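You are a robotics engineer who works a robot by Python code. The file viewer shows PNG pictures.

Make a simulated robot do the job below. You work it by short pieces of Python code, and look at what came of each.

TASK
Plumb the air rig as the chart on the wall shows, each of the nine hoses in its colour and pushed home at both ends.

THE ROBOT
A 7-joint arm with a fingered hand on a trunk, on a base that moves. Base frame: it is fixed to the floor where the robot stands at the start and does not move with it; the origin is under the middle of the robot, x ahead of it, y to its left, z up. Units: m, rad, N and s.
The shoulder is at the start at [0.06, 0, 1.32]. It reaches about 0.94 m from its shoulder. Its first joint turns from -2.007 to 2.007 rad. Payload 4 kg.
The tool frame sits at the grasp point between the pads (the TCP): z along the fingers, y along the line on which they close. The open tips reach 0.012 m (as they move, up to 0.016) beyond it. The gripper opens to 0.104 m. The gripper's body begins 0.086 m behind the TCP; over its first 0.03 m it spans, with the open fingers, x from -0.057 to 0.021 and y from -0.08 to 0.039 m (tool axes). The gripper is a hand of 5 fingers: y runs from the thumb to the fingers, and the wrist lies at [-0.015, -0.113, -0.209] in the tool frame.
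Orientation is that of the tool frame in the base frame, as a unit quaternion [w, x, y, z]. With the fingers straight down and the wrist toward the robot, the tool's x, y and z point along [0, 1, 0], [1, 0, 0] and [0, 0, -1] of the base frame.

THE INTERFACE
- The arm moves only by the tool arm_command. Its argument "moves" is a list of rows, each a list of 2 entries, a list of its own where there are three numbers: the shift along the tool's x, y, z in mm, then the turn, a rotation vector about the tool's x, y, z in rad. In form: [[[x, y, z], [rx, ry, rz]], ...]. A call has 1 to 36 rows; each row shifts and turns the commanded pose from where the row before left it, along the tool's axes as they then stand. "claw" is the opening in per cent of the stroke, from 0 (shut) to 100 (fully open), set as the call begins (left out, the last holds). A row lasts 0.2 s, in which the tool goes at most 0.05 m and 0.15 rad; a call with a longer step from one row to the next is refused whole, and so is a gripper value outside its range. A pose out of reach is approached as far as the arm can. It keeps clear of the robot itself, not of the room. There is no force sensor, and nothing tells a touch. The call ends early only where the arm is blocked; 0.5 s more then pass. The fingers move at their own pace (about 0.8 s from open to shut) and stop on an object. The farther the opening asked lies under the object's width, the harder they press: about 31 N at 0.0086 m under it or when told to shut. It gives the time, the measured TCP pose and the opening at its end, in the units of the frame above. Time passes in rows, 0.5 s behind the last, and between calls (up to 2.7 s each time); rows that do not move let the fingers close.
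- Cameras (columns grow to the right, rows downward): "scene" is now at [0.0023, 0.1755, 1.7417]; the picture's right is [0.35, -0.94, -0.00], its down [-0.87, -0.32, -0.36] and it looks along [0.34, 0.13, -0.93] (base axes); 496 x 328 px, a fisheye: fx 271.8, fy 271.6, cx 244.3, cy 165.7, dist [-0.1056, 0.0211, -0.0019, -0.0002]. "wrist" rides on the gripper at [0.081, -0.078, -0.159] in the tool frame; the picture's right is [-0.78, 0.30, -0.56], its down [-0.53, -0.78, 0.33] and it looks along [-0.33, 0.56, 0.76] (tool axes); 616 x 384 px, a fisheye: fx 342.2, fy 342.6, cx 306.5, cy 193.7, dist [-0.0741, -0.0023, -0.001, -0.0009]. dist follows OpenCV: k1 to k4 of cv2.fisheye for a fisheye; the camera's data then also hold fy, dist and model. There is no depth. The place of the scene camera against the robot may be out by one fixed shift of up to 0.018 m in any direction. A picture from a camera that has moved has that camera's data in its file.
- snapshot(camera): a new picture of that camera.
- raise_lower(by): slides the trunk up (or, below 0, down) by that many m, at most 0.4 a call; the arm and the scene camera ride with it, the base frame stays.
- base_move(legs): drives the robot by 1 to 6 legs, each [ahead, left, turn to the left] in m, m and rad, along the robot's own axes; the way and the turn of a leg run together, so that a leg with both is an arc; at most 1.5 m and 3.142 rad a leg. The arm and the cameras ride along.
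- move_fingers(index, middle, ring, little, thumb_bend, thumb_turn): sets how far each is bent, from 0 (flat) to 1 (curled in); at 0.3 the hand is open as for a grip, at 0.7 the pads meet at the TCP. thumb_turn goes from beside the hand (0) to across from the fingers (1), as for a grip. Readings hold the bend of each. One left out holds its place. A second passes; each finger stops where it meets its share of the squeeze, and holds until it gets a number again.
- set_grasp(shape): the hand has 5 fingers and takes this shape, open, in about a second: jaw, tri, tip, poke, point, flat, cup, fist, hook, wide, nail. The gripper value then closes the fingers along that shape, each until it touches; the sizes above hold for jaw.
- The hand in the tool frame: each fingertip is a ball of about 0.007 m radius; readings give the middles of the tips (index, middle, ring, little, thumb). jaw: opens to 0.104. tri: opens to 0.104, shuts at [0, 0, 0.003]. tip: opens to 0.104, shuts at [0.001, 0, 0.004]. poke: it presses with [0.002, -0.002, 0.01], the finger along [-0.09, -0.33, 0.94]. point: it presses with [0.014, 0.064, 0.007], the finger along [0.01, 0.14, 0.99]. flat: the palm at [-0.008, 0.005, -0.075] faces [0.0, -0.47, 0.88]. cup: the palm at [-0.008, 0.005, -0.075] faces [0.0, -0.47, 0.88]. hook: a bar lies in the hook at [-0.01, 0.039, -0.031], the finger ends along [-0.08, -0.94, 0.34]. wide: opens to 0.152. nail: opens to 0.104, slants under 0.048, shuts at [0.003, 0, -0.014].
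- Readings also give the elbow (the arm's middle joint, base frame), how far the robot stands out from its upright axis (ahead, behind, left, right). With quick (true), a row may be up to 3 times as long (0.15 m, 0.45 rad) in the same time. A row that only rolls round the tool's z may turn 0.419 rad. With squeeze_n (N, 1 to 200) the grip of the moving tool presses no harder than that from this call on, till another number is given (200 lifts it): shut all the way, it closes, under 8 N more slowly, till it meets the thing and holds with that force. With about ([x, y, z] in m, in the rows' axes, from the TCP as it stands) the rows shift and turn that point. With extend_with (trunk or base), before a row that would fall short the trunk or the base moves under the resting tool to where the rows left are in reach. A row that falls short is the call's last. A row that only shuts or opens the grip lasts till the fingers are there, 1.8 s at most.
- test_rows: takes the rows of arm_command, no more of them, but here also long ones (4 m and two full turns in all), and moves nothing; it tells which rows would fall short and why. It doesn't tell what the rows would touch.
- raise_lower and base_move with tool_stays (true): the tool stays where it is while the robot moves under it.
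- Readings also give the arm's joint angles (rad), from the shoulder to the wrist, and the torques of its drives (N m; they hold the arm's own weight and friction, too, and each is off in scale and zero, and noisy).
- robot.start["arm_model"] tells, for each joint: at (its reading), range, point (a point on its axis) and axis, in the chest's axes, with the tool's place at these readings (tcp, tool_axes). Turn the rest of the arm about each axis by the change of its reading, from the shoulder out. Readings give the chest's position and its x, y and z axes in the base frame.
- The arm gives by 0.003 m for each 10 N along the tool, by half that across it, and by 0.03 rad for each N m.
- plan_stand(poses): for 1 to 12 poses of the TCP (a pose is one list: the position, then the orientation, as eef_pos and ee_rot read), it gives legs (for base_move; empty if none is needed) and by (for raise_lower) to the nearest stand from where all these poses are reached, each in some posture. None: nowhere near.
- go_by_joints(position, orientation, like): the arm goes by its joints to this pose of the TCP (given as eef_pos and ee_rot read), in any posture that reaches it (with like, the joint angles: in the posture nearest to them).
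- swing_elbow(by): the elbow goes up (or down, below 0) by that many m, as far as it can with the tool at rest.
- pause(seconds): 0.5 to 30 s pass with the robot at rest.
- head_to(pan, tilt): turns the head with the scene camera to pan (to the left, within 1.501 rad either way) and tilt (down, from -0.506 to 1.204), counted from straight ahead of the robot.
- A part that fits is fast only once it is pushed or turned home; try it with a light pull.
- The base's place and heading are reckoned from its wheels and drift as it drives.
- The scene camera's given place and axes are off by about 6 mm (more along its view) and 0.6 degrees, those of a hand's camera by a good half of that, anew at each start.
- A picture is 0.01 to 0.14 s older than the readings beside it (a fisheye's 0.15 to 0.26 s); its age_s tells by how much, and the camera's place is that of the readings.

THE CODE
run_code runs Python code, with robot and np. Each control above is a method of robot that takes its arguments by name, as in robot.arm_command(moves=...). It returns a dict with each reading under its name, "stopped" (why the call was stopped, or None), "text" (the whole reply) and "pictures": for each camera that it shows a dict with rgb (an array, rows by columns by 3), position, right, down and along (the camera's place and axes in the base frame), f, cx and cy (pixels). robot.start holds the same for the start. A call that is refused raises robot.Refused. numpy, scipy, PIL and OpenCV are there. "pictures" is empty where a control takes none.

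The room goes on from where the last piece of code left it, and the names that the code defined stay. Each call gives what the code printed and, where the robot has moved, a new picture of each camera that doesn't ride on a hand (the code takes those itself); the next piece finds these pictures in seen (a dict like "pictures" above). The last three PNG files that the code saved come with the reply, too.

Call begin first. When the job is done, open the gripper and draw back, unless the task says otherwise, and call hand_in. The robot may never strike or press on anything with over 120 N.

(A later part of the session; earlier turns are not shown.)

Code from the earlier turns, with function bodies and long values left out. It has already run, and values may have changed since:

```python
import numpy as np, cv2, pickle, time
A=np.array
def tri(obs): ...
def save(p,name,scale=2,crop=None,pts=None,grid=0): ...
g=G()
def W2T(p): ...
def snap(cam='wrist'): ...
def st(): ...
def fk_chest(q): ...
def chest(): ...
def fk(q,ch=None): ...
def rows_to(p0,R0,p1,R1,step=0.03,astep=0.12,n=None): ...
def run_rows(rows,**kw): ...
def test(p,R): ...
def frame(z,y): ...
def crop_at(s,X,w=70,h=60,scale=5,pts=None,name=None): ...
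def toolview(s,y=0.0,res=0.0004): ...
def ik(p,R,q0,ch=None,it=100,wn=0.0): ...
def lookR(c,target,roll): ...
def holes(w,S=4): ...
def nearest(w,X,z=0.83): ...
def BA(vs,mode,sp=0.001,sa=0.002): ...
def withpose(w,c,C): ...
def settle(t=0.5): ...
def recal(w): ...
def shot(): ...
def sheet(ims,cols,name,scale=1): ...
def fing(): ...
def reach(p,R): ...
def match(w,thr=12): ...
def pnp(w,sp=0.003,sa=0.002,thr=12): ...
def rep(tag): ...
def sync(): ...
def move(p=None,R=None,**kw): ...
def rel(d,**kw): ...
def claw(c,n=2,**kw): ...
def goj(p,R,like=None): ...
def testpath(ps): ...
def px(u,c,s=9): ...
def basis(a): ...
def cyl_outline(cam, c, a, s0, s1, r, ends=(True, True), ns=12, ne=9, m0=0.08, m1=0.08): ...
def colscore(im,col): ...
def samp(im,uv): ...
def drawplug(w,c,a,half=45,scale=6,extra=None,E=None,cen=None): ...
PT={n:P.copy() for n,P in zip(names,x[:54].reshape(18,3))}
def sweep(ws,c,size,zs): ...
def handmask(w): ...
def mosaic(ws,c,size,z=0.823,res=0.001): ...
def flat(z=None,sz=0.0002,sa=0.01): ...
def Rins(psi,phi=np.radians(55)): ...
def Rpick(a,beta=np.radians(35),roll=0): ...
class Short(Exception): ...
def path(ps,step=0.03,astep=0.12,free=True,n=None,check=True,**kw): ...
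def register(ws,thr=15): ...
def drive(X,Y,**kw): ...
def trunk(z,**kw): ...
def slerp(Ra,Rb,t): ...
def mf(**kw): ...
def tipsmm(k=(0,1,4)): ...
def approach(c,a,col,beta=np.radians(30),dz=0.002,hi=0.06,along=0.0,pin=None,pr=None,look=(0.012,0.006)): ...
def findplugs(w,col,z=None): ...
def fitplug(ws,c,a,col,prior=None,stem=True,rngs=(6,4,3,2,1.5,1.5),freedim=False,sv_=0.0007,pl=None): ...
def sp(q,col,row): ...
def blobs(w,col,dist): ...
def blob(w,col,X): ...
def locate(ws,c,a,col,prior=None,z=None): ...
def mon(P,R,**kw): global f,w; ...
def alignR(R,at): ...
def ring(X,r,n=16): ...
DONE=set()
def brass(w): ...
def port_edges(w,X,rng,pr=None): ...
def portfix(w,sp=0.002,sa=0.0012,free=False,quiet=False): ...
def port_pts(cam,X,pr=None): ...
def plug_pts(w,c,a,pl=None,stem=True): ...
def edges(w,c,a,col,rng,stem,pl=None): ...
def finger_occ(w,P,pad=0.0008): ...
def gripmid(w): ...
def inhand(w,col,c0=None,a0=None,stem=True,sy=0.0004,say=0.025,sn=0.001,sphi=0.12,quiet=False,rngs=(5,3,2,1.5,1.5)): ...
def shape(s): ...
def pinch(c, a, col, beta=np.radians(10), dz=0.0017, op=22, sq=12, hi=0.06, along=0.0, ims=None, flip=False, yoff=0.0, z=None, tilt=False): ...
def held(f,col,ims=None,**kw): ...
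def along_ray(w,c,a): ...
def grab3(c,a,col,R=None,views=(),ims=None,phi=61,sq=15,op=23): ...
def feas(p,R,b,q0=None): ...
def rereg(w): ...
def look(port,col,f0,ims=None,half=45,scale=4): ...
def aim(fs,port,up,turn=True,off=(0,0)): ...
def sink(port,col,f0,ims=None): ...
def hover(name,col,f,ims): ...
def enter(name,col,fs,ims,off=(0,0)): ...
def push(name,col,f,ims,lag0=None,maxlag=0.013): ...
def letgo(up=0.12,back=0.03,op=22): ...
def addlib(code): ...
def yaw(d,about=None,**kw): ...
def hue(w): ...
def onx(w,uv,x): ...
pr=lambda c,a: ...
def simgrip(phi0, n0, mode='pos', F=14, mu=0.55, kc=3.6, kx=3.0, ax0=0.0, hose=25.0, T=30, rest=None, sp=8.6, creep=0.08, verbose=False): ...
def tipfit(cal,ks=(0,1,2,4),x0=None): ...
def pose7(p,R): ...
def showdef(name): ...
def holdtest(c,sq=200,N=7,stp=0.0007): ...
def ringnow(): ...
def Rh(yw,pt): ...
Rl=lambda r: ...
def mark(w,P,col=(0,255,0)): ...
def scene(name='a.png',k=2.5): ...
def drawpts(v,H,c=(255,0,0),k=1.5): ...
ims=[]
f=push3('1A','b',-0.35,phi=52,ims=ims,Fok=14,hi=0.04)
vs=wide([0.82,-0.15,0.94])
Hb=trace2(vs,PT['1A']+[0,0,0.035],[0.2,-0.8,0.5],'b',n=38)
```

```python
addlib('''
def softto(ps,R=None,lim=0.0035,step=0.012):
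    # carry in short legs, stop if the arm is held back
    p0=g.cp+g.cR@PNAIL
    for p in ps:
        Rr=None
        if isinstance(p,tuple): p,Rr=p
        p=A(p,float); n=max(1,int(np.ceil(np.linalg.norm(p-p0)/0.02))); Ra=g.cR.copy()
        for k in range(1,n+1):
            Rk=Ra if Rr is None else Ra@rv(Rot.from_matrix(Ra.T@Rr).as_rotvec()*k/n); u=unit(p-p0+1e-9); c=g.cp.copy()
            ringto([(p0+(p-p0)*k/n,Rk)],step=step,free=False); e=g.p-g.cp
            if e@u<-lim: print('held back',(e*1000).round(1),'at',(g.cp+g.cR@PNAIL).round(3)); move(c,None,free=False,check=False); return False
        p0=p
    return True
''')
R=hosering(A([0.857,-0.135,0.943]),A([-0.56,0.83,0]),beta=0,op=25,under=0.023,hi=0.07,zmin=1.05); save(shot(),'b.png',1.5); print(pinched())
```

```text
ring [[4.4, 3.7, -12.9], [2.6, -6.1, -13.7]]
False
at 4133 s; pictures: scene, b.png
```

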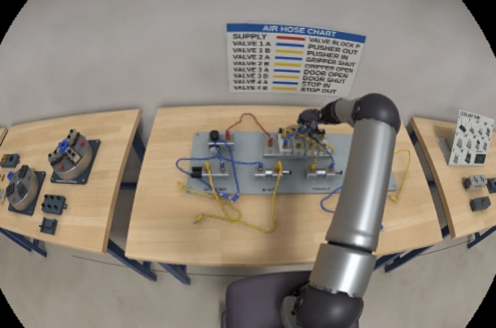

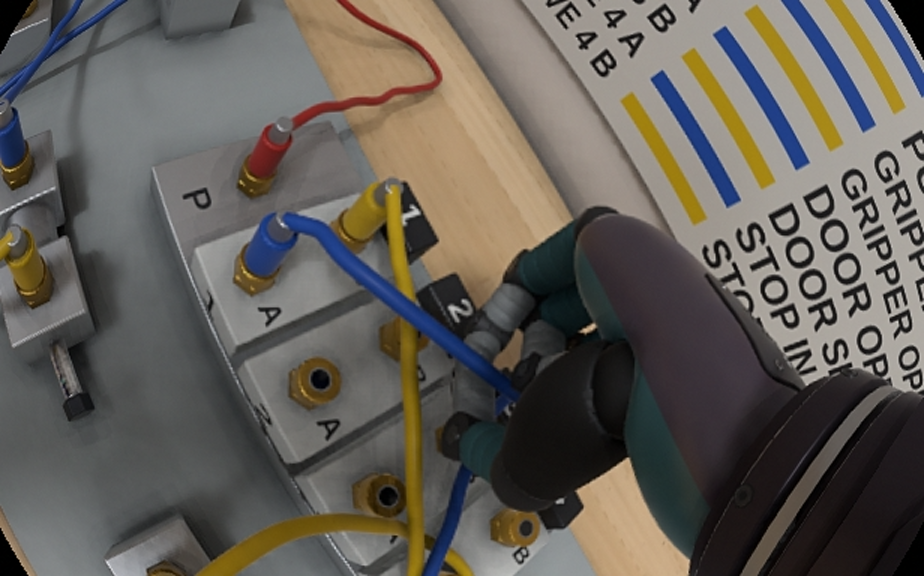

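```python
ok=softto([[0.866,-0.15,0.975],[0.84,-0.155,1.03],[0.78,-0.14,1.055]]); save(shot(),'b.png',1.5); print(ok)
if ok: ok=softto([[0.70,-0.115,1.02],[0.655,-0.10,0.96]]); save(shot(),'c.png',1.5); s=scene('a.png'); print(ok,tipsmm((0,4)))
```

```text
True
True [[3.5, 5.5, -13.2], [1.0, -3.4, -14.0]]
at 4154 s; pictures: scene, b.png, c.png, a.png
```

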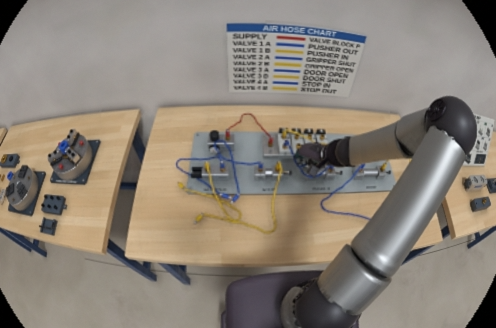

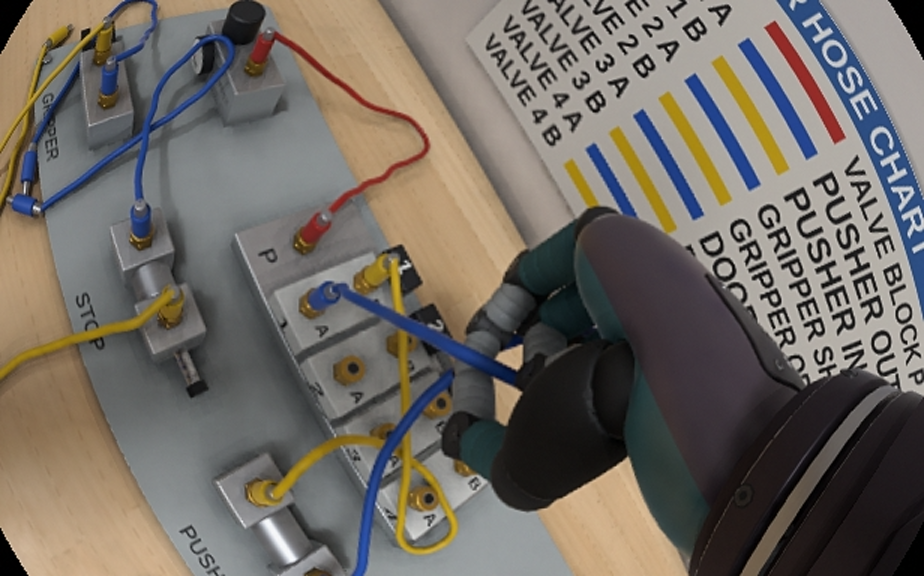

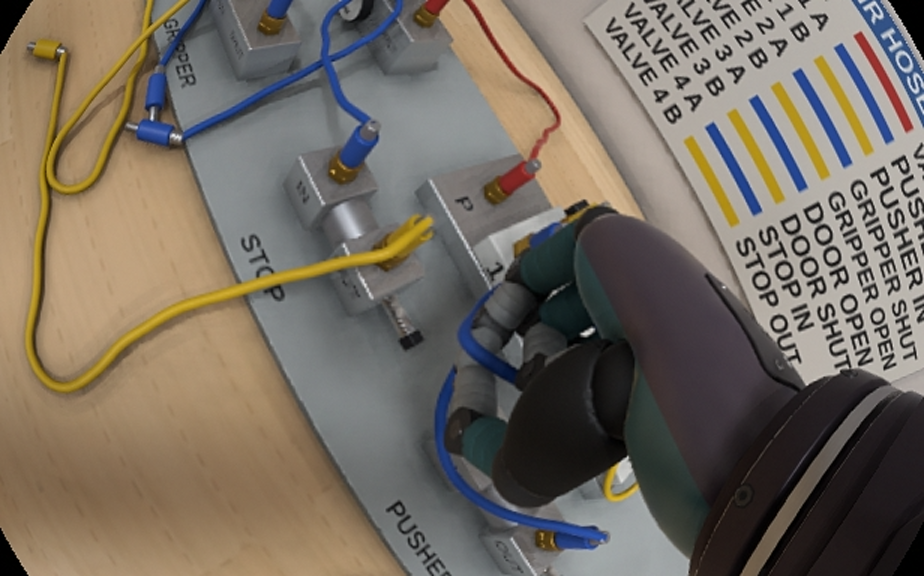

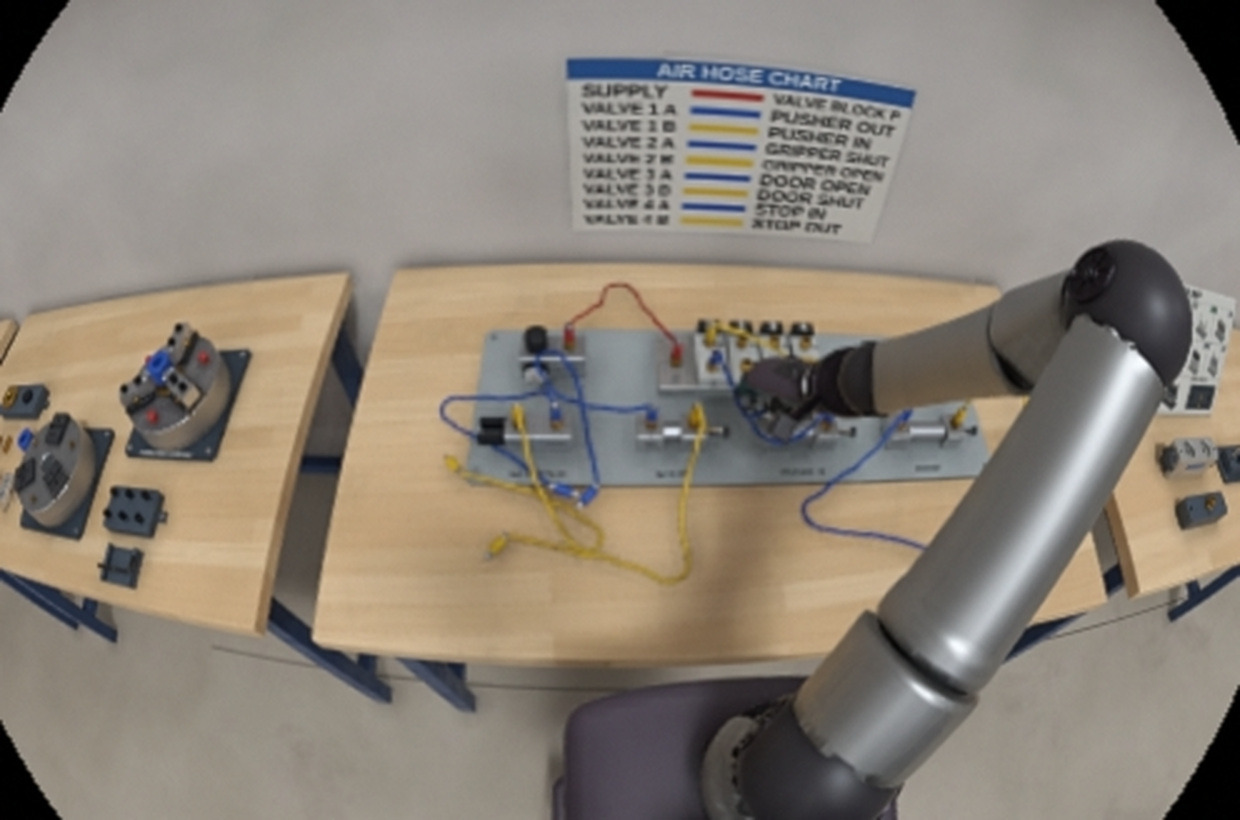

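```python
ok=softto([[0.645,-0.10,0.885]]); save(shot(),'b.png',1.5)
claw(35,3); ok=softto([[0.645,-0.10,0.93],[0.64,-0.10,1.0]]); save(shot(),'c.png',1.5)
fly(A([0.62,-0.30,1.1]),Rins(-0.6,0.1)); s=scene('a.png')
```

```text
held back [ 4.   2.  -3.5] at [ 0.641 -0.1    0.982]
move err [-3.0118  2.9613 -2.9889] [ 0.0006  0.002  -0.0006]
at 4172 s; pictures: scene, b.png, c.png, a.png
```

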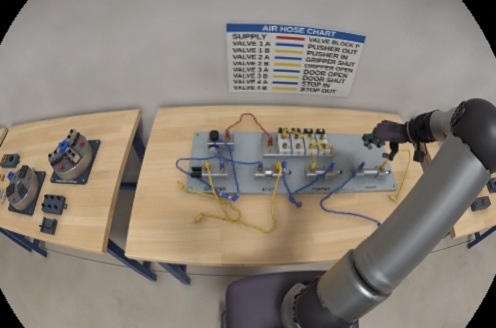

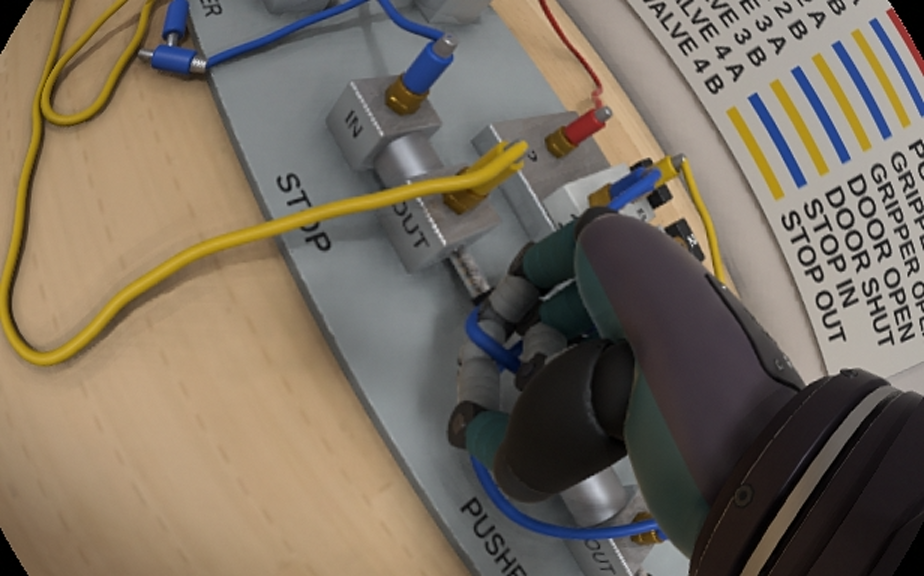

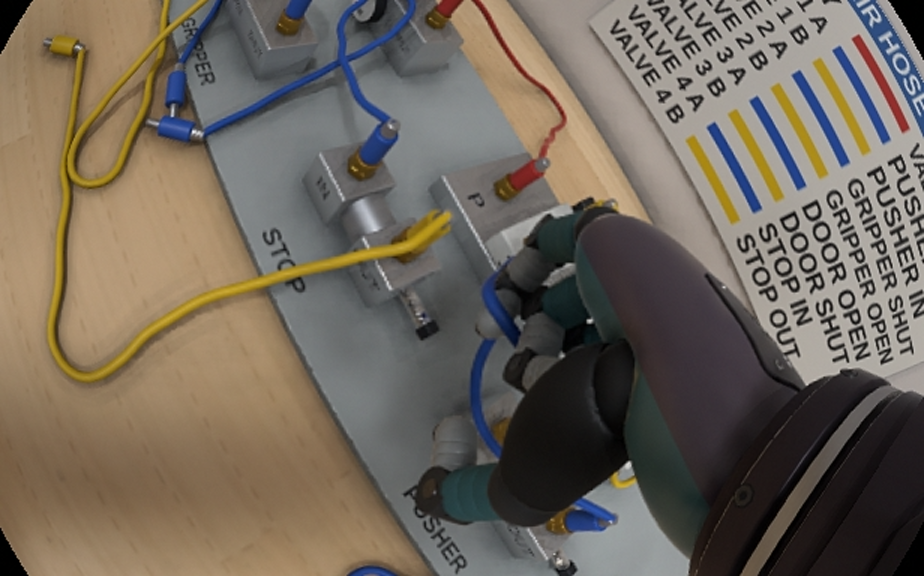

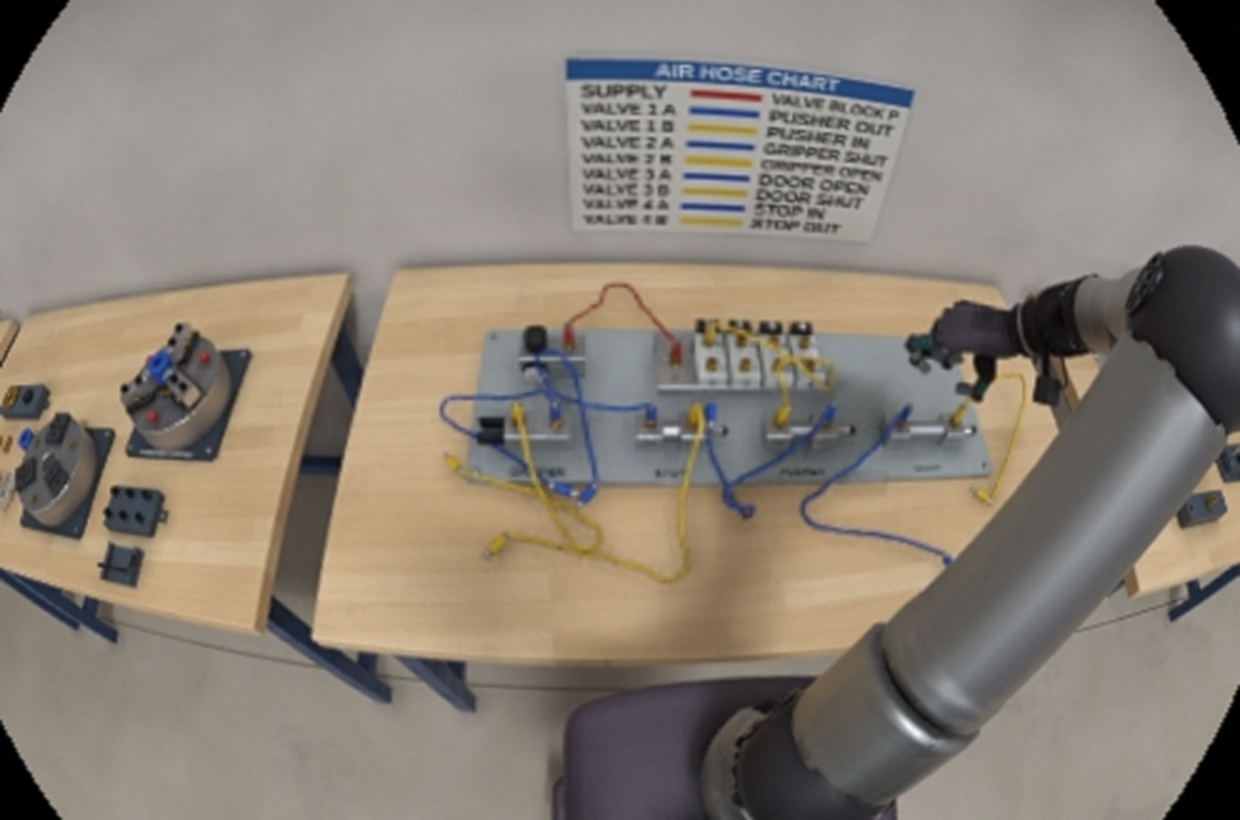

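```python
DONE.discard('1A')
vs=wide([0.73,-0.09,0.87],poses=((-1.3,10),(0.2,10)),h=0.2); save(vs[0],'b.png',2); save(vs[1],'c.png',2)
```

```text
at 4178 s; pictures: scene, b.png, c.png
```

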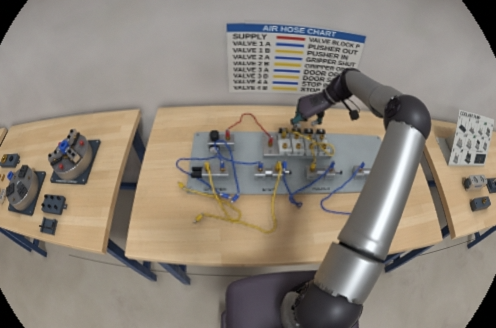

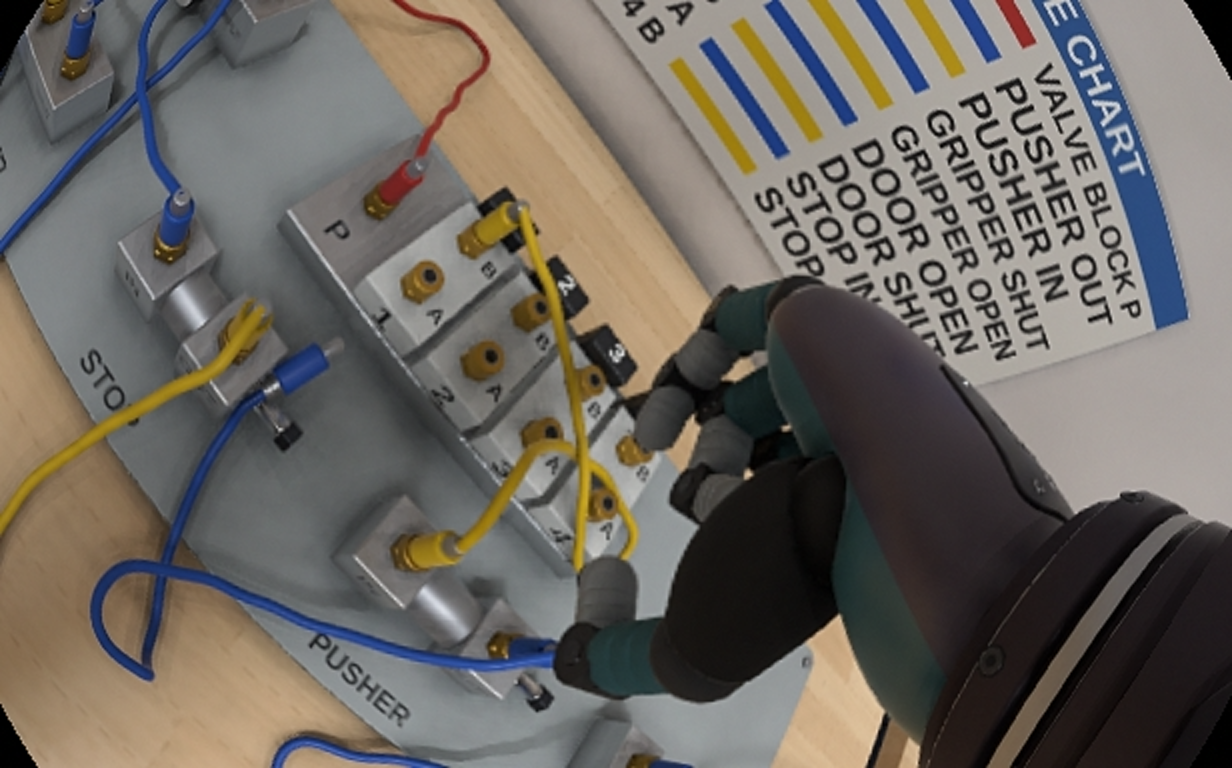

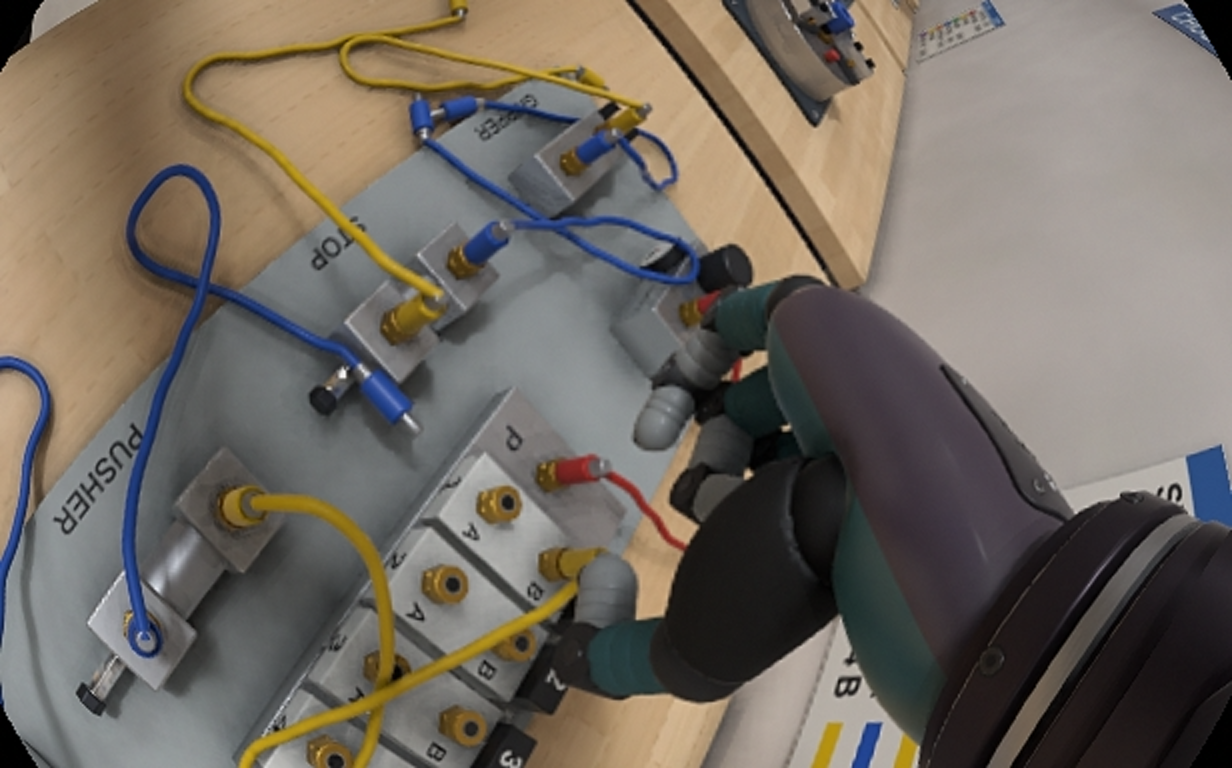

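```python
ff=fit2(vs,tri([(vs[0],A([302,368])/2),(vs[1],A([386,395])/2)])[0],[1,-0.2,0],'b',name='b.png')
Hb=trace2(vs,ff['c']-ff['a']*0.021,-ff['a'],'b',n=37); print(Hb[:20].round(3).tolist()); sheet([drawpts(v,Hb) for v in vs],2,'a.png')
```

```text
[0.4, 0.4] plug [ 0.7386 -0.0564  0.8658] [ 0.958 -0.136  0.252] droop -15 heading -8 94 109 0.34
[[0.719, -0.054, 0.861], [0.708, -0.052, 0.855], [0.699, -0.053, 0.848], [0.689, -0.055, 0.841], [0.679, -0.058, 0.835], [0.668, -0.061, 0.833], [0.656, -0.065, 0.832], [0.645, -0.069, 0.831], [0.634, -0.075, 0.83], [0.624, -0.08, 0.827], [0.614, -0.085, 0.825], [0.603, -0.092, 0.824], [0.592, -0.096, 0.827], [0.583, -0.099, 0.833], [0.577, -0.097, 0.843], [0.575, -0.091, 0.853], [0.576, -0.085, 0.864], [0.576, -0.078, 0.874], [0.581, -0.069, 0.88], [0.592, -0.063, 0.878]]
at 4178 s; pictures: b.png, a.png
```

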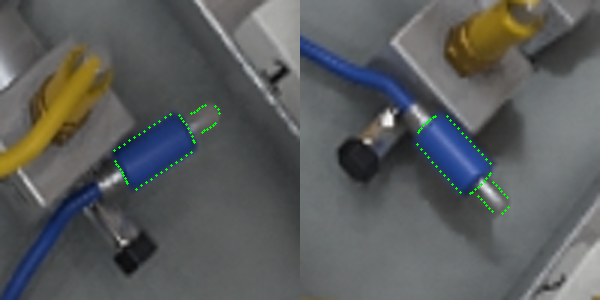

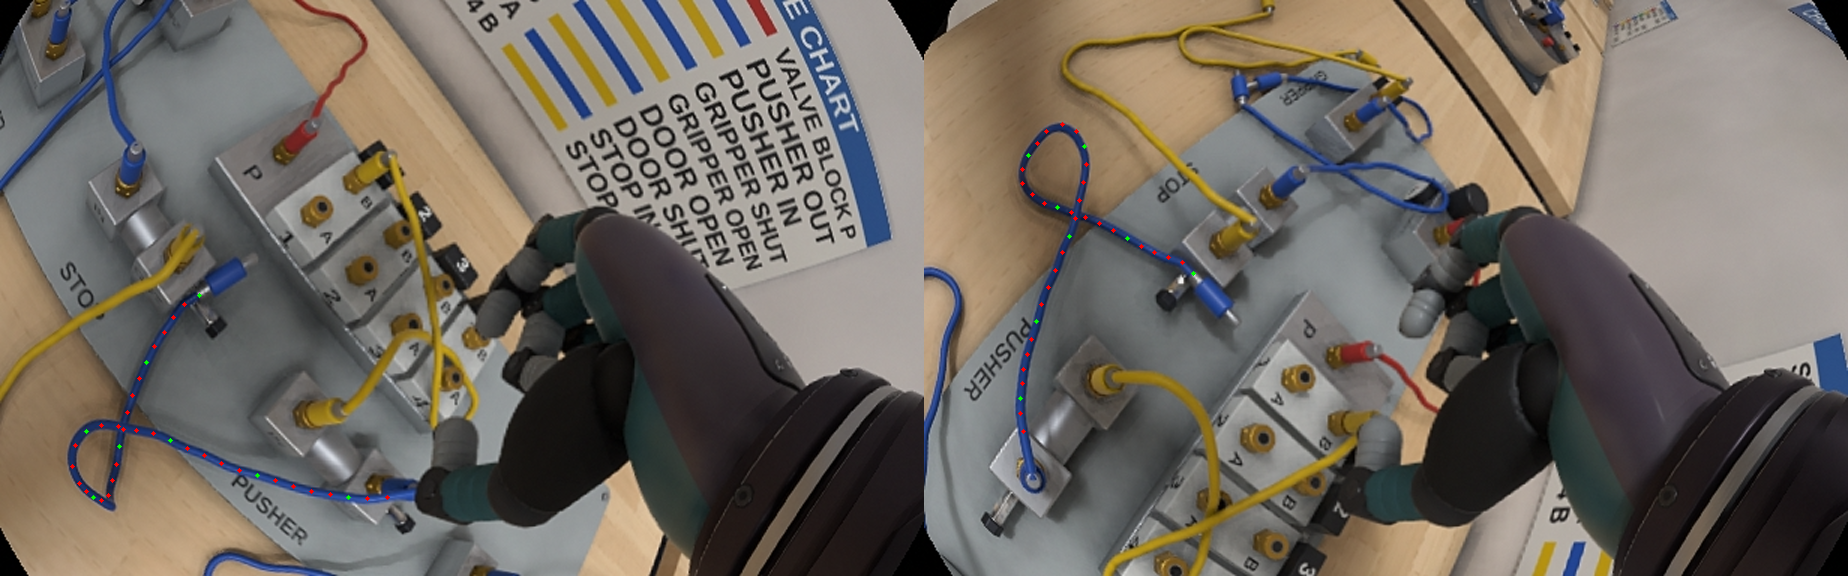

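```python
R=npinch(A([0.667,-0.0615,0.8373]),A([0.95,0.3,0]),beta=0,op=18,zmin=1.0)
if pinched():
    ok=softto([[0.665,-0.066,0.88],[0.64,-0.08,0.98],([0.58,-0.09,1.06],Rins(-2.0,0)),([0.52,-0.10,1.03],Rins(-1.0,0))]); print(ok)
save(shot(),'c.png',1.5); s=scene('a.png')
```

```text
touch after 10 mm, F -3.7, z 0.8215
npinch gap 18.9 [[4.7, 7.6, -13.7], [-8.3, -3.8, -48.1], [2.6, -11.3, -14.3]]
True
at 4217 s; pictures: scene, c.png, a.png
```

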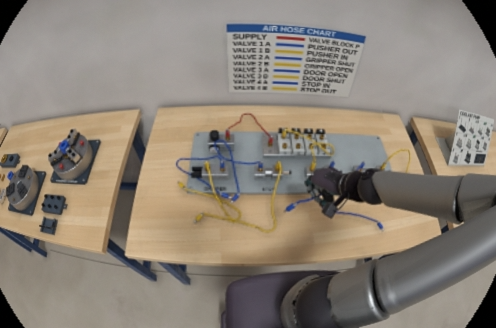

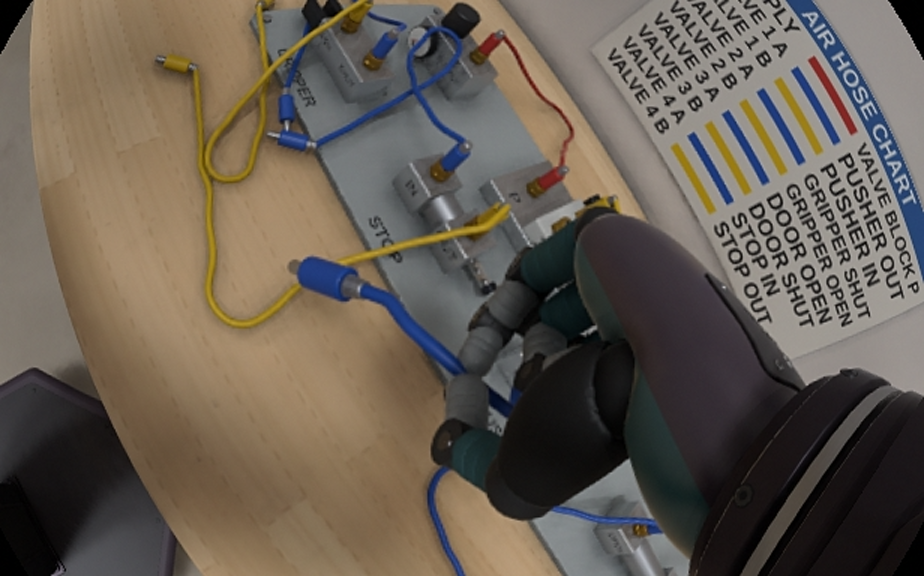

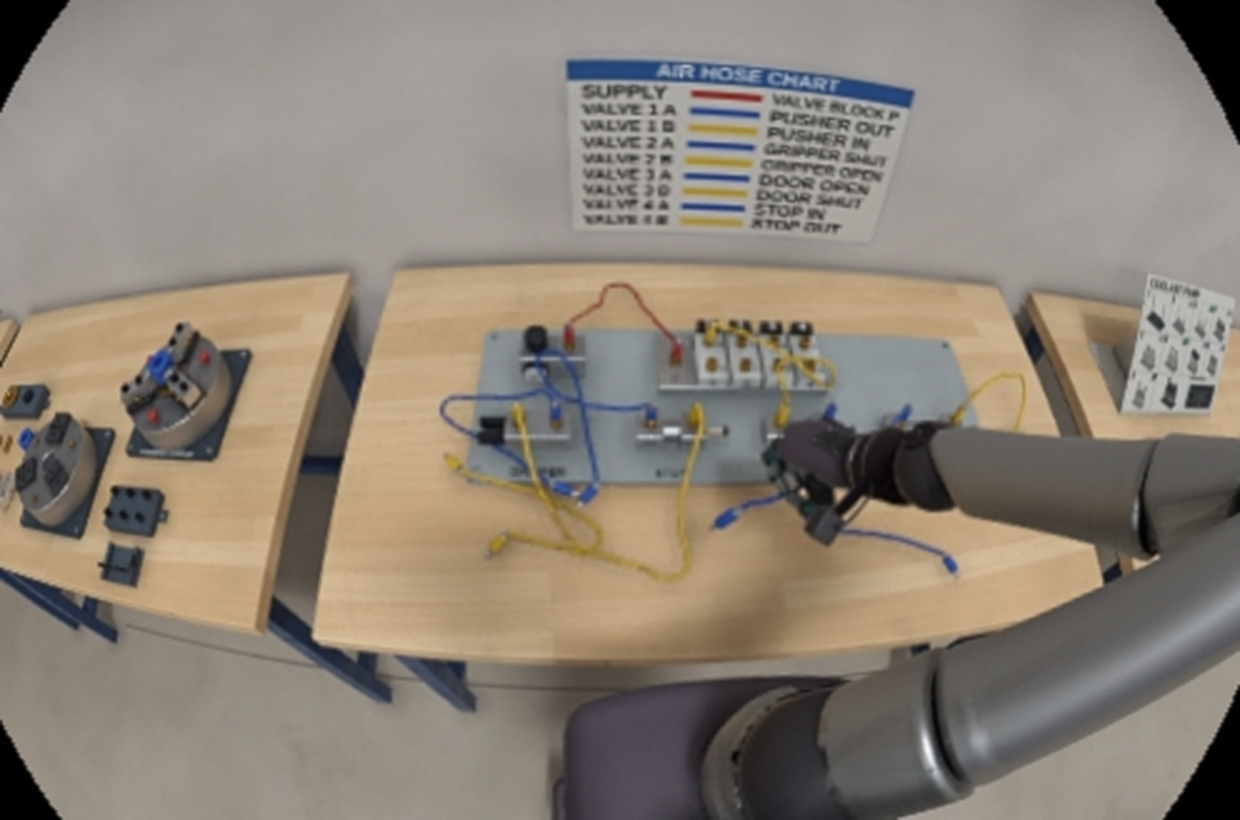

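```python
print(g.last['elbow'],W2T(g.last['elbow']))
R=Rins(-0.5,np.radians(-10)); ps=[(A([0.505,-0.12,0.92]),R),(A([0.51,-0.125,0.84]),R)]; print(testpath([(p-R@PNAIL,R) for p,R in ps]))
ok=softto(ps)
if ok:
    claw(24,3); ok=softto([[0.505,-0.12,0.88],[0.505,-0.12,0.96]]); save(shot(),'c.png',1.5); print(ok)
s=scene('a.png')
```

```text
[0.3345, -0.0947, 1.4943] [ 0.2258 -0.2649  1.4938]
(True, 'every row is in reach')
True
at 4238 s; pictures: scene, c.png, a.png
```

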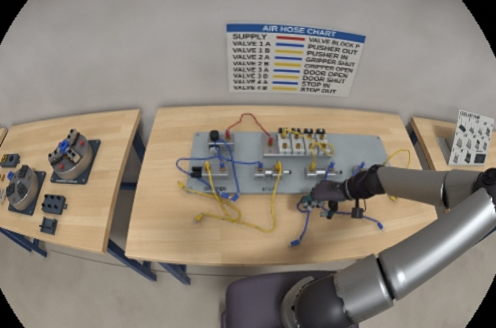

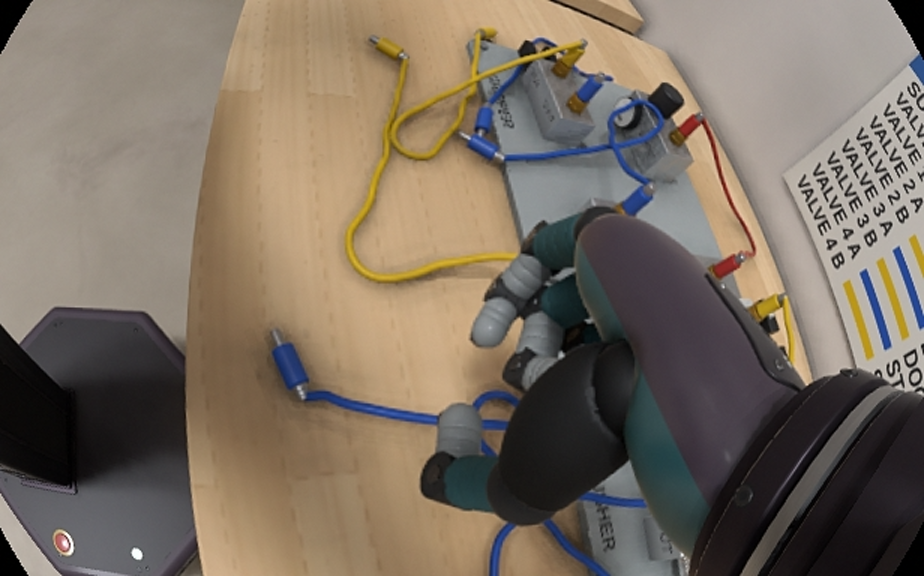

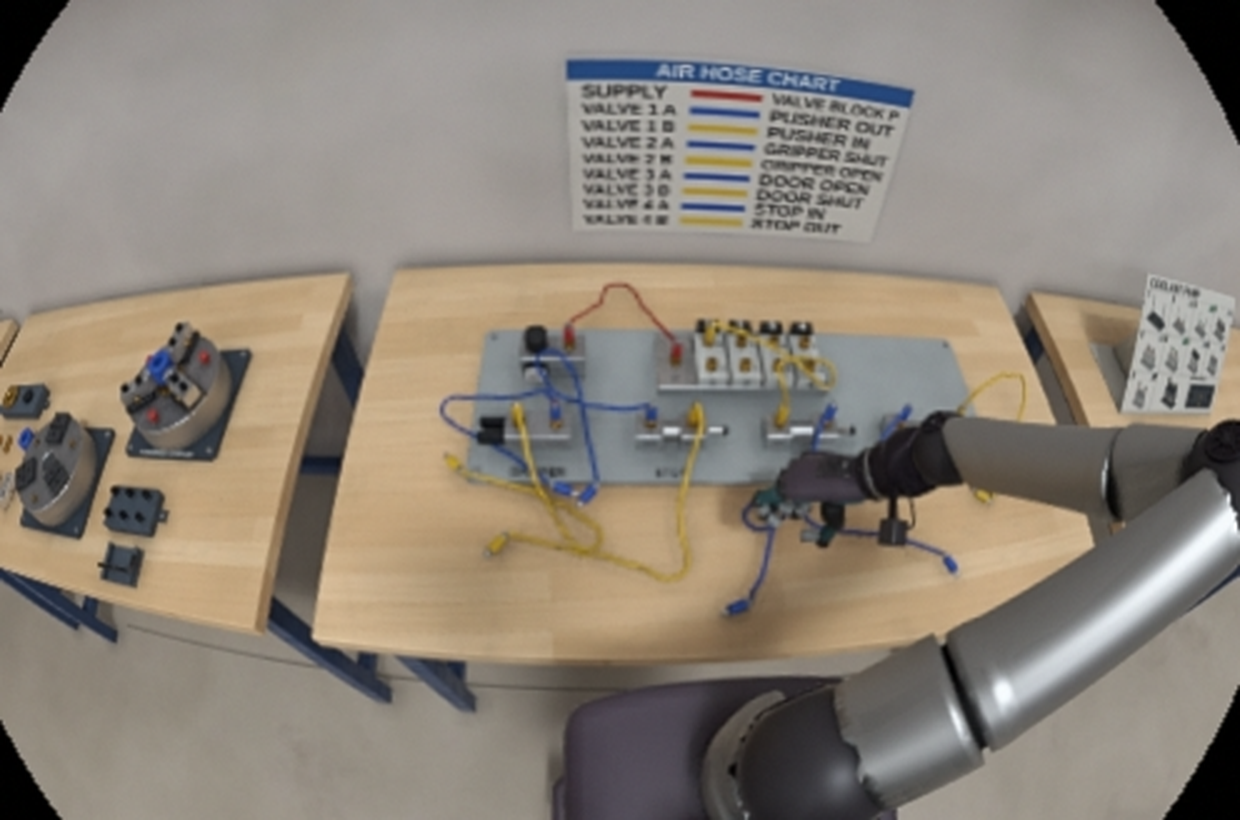

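```python
rel([0.05,0,0.12],check=False); goodpose(A([0.68,-0.15,1.1]),Rins(-0.9,0.1))
vs=wide([0.80,-0.17,0.91]); 
Hy=trace2(vs,PT['1B']+[0,0,0.034],[-0.3,-0.9,0.1],'y',n=37); print(Hy.round(3).tolist()); sheet([drawpts(v,Hy) for v in vs],2,'a.png')
def clear(H,ns=('1A','2A','2B','3A','3B','4A','4B')):
    Hd=np.vstack([H[:-1]+(H[1:]-H[:-1])*t for t in (0,.25,.5,.75)])
    for n in ns:
        d=np.linalg.norm((Hd-PT[n])[:,:2],axis=1); d[Hd[:,2]<PT[n][2]-0.002]=9; i=d.argmin(); print(n,'%.0f mm at +%.0f;'%(d[i]*1000,(Hd[i,2]-PT[n][2])*1000),end=' ')
    print()
clear(Hy)
```

```text
posture [ 1.09  0.63  0.9   1.81  0.08  0.49 -1.17]
[[0.863, -0.062, 0.924], [0.859, -0.072, 0.92], [0.856, -0.084, 0.918], [0.853, -0.095, 0.917], [0.847, -0.104, 0.922], [0.84, -0.114, 0.923], [0.835, -0.124, 0.921], [0.829, -0.135, 0.92], [0.824, -0.146, 0.918], [0.819, -0.156, 0.916], [0.814, -0.167, 0.912], [0.81, -0.177, 0.908], [0.806, -0.188, 0.905], [0.802, -0.197, 0.898], [0.799, -0.206, 0.891], [0.796, -0.215, 0.883], [0.793, -0.224, 0.876], [0.791, -0.234, 0.869], [0.792, -0.242, 0.861], [0.796, -0.25, 0.852], [0.802, -0.255, 0.844], [0.81, -0.258, 0.835], [0.815, -0.255, 0.824], [0.827, -0.253, 0.824], [0.837, -0.246, 0.822], [0.843, -0.236, 0.825], [0.845, -0.225, 0.83], [0.843, -0.215, 0.836], [0.839, -0.207, 0.844], [0.837, -0.201, 0.854], [0.833, -0.195, 0.864], [0.829, -0.19, 0.874], [0.823, -0.187, 0.884], [0.816, -0.185, 0.894], [0.809, -0.183, 0.903], [0.804, -0.179, 0.913], [0.797, -0.174, 0.922], [0.788, -0.169, 0.929]]
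1A 45 mm at +30; 2A 22 mm at +30; 2B 19 mm at +30; 3A 1 mm at +23; 3B 44 mm at +28; 4A 20 mm at +-1; 4B 53 mm at +-1;
at 4251 s; pictures: scene, a.png
```

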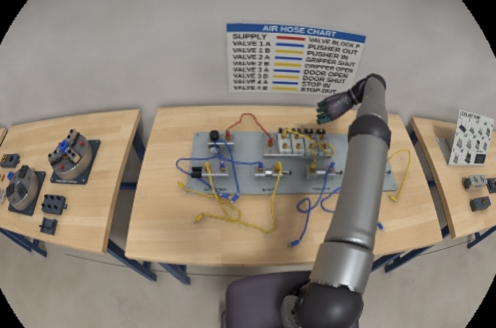

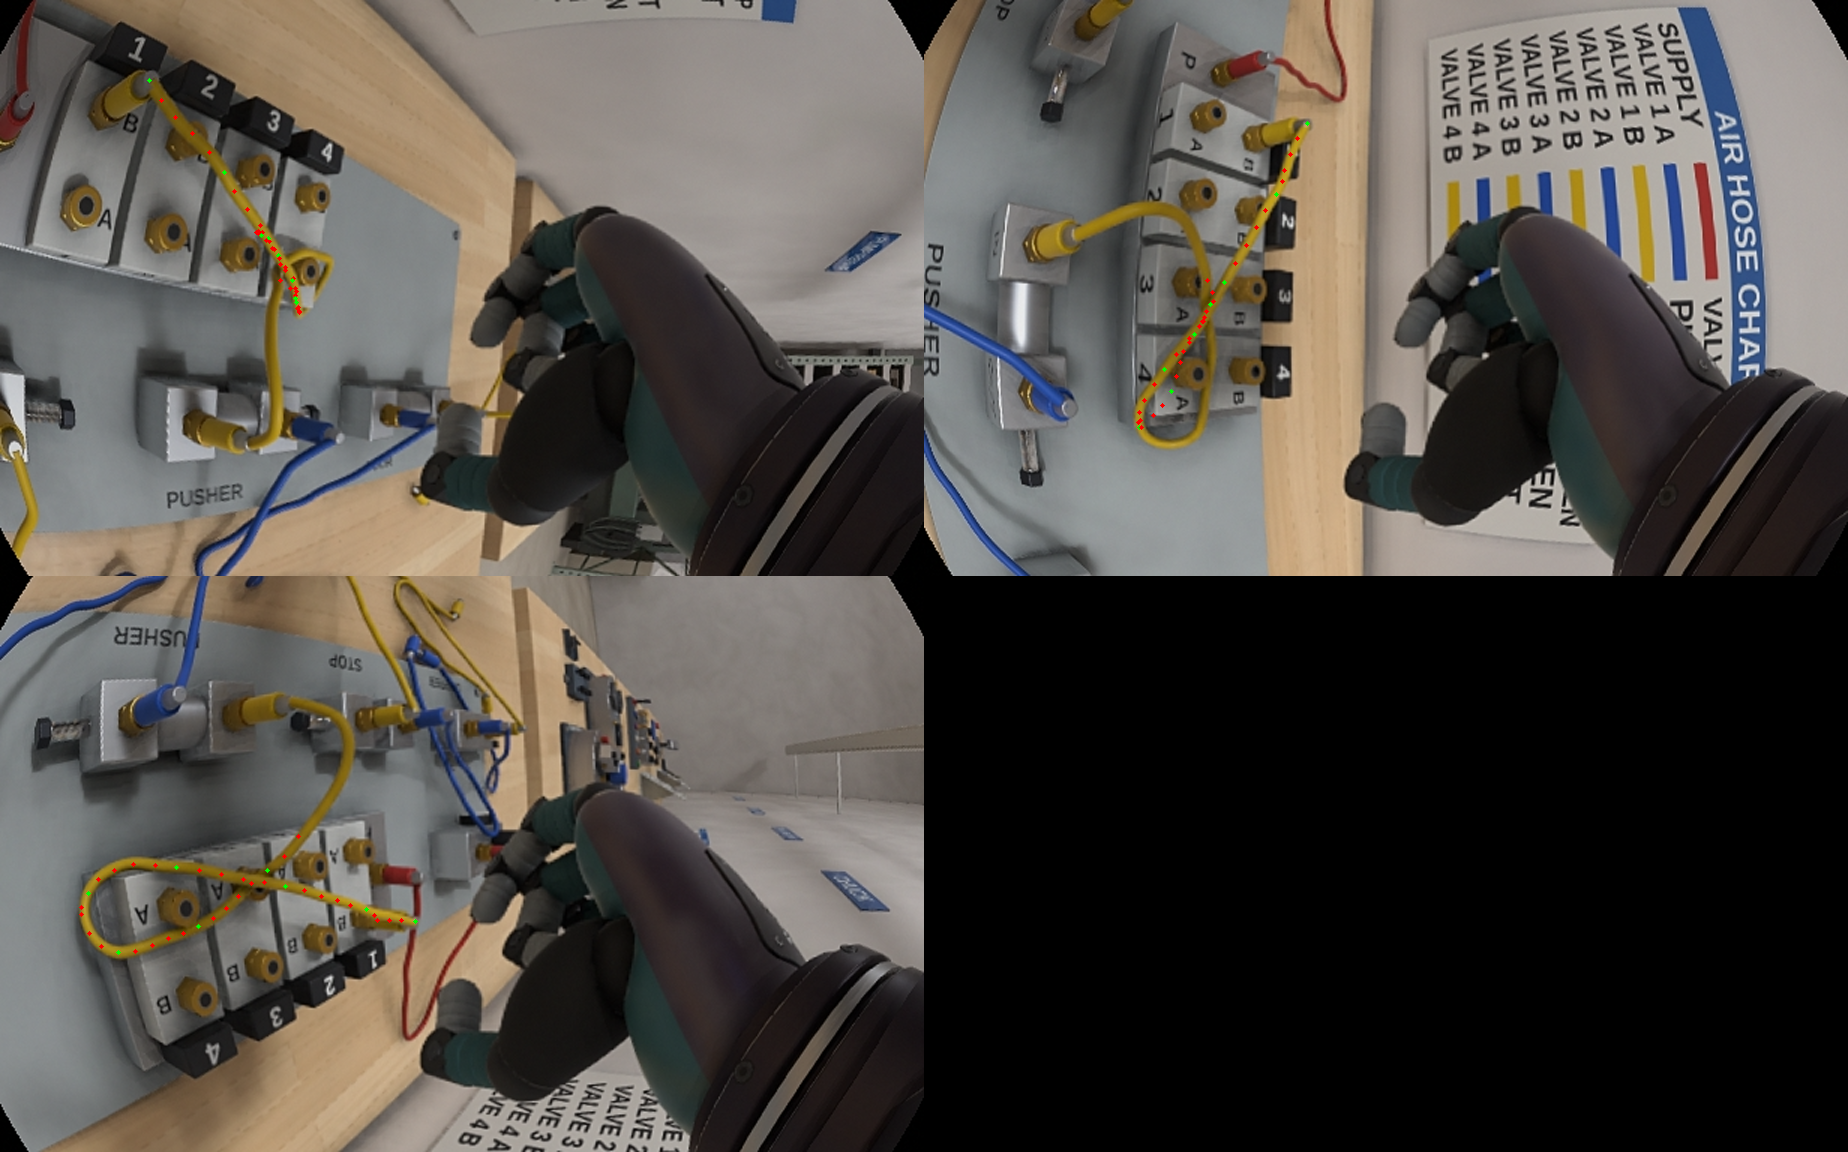

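```python
addlib('''
def nudge(a,b,psi,phi=0,hi=0.07,zmin=1.04):
    R=Rins(psi,np.radians(phi)); a=A(a,float); b=A(b,float); fly(a+[0,0,hi]-R@PNAIL,R,zmin); shape('nail'); claw(1,3); mf(middle=1,ring=1,little=1)
    ok=softto([a+[0,0,0.02],a,b],step=0.007); g.wn=shot(); u=unit(b-a)
    return softto([b-u*0.006+[0,0,0.003],b-u*0.008+[0,0,0.04],b-u*0.008+[0,0,0.10]]) and ok
''')
ok=nudge([0.803,-0.141,0.912],[0.846,-0.160,0.912],-0.42); print(ok); save(g.wn,'b.png',1.5)
if ok:
    claw(24,3); vs=wide([0.80,-0.17,0.91]); Hy=trace2(vs,PT['1B']+[0,0,0.034],[-0.3,-0.9,0.1],'y',n=14); clear(Hy); sheet([drawpts(v,Hy) for v in vs],2,'a.png')
```

```text
True
1A 46 mm at +33; 2A 25 mm at +38; 2B 17 mm at +36; 3A 4 mm at +30; 3B 40 mm at +35; 4A 18 mm at +8; 4B 61 mm at +19;
at 4285 s; pictures: scene, b.png, a.png
```

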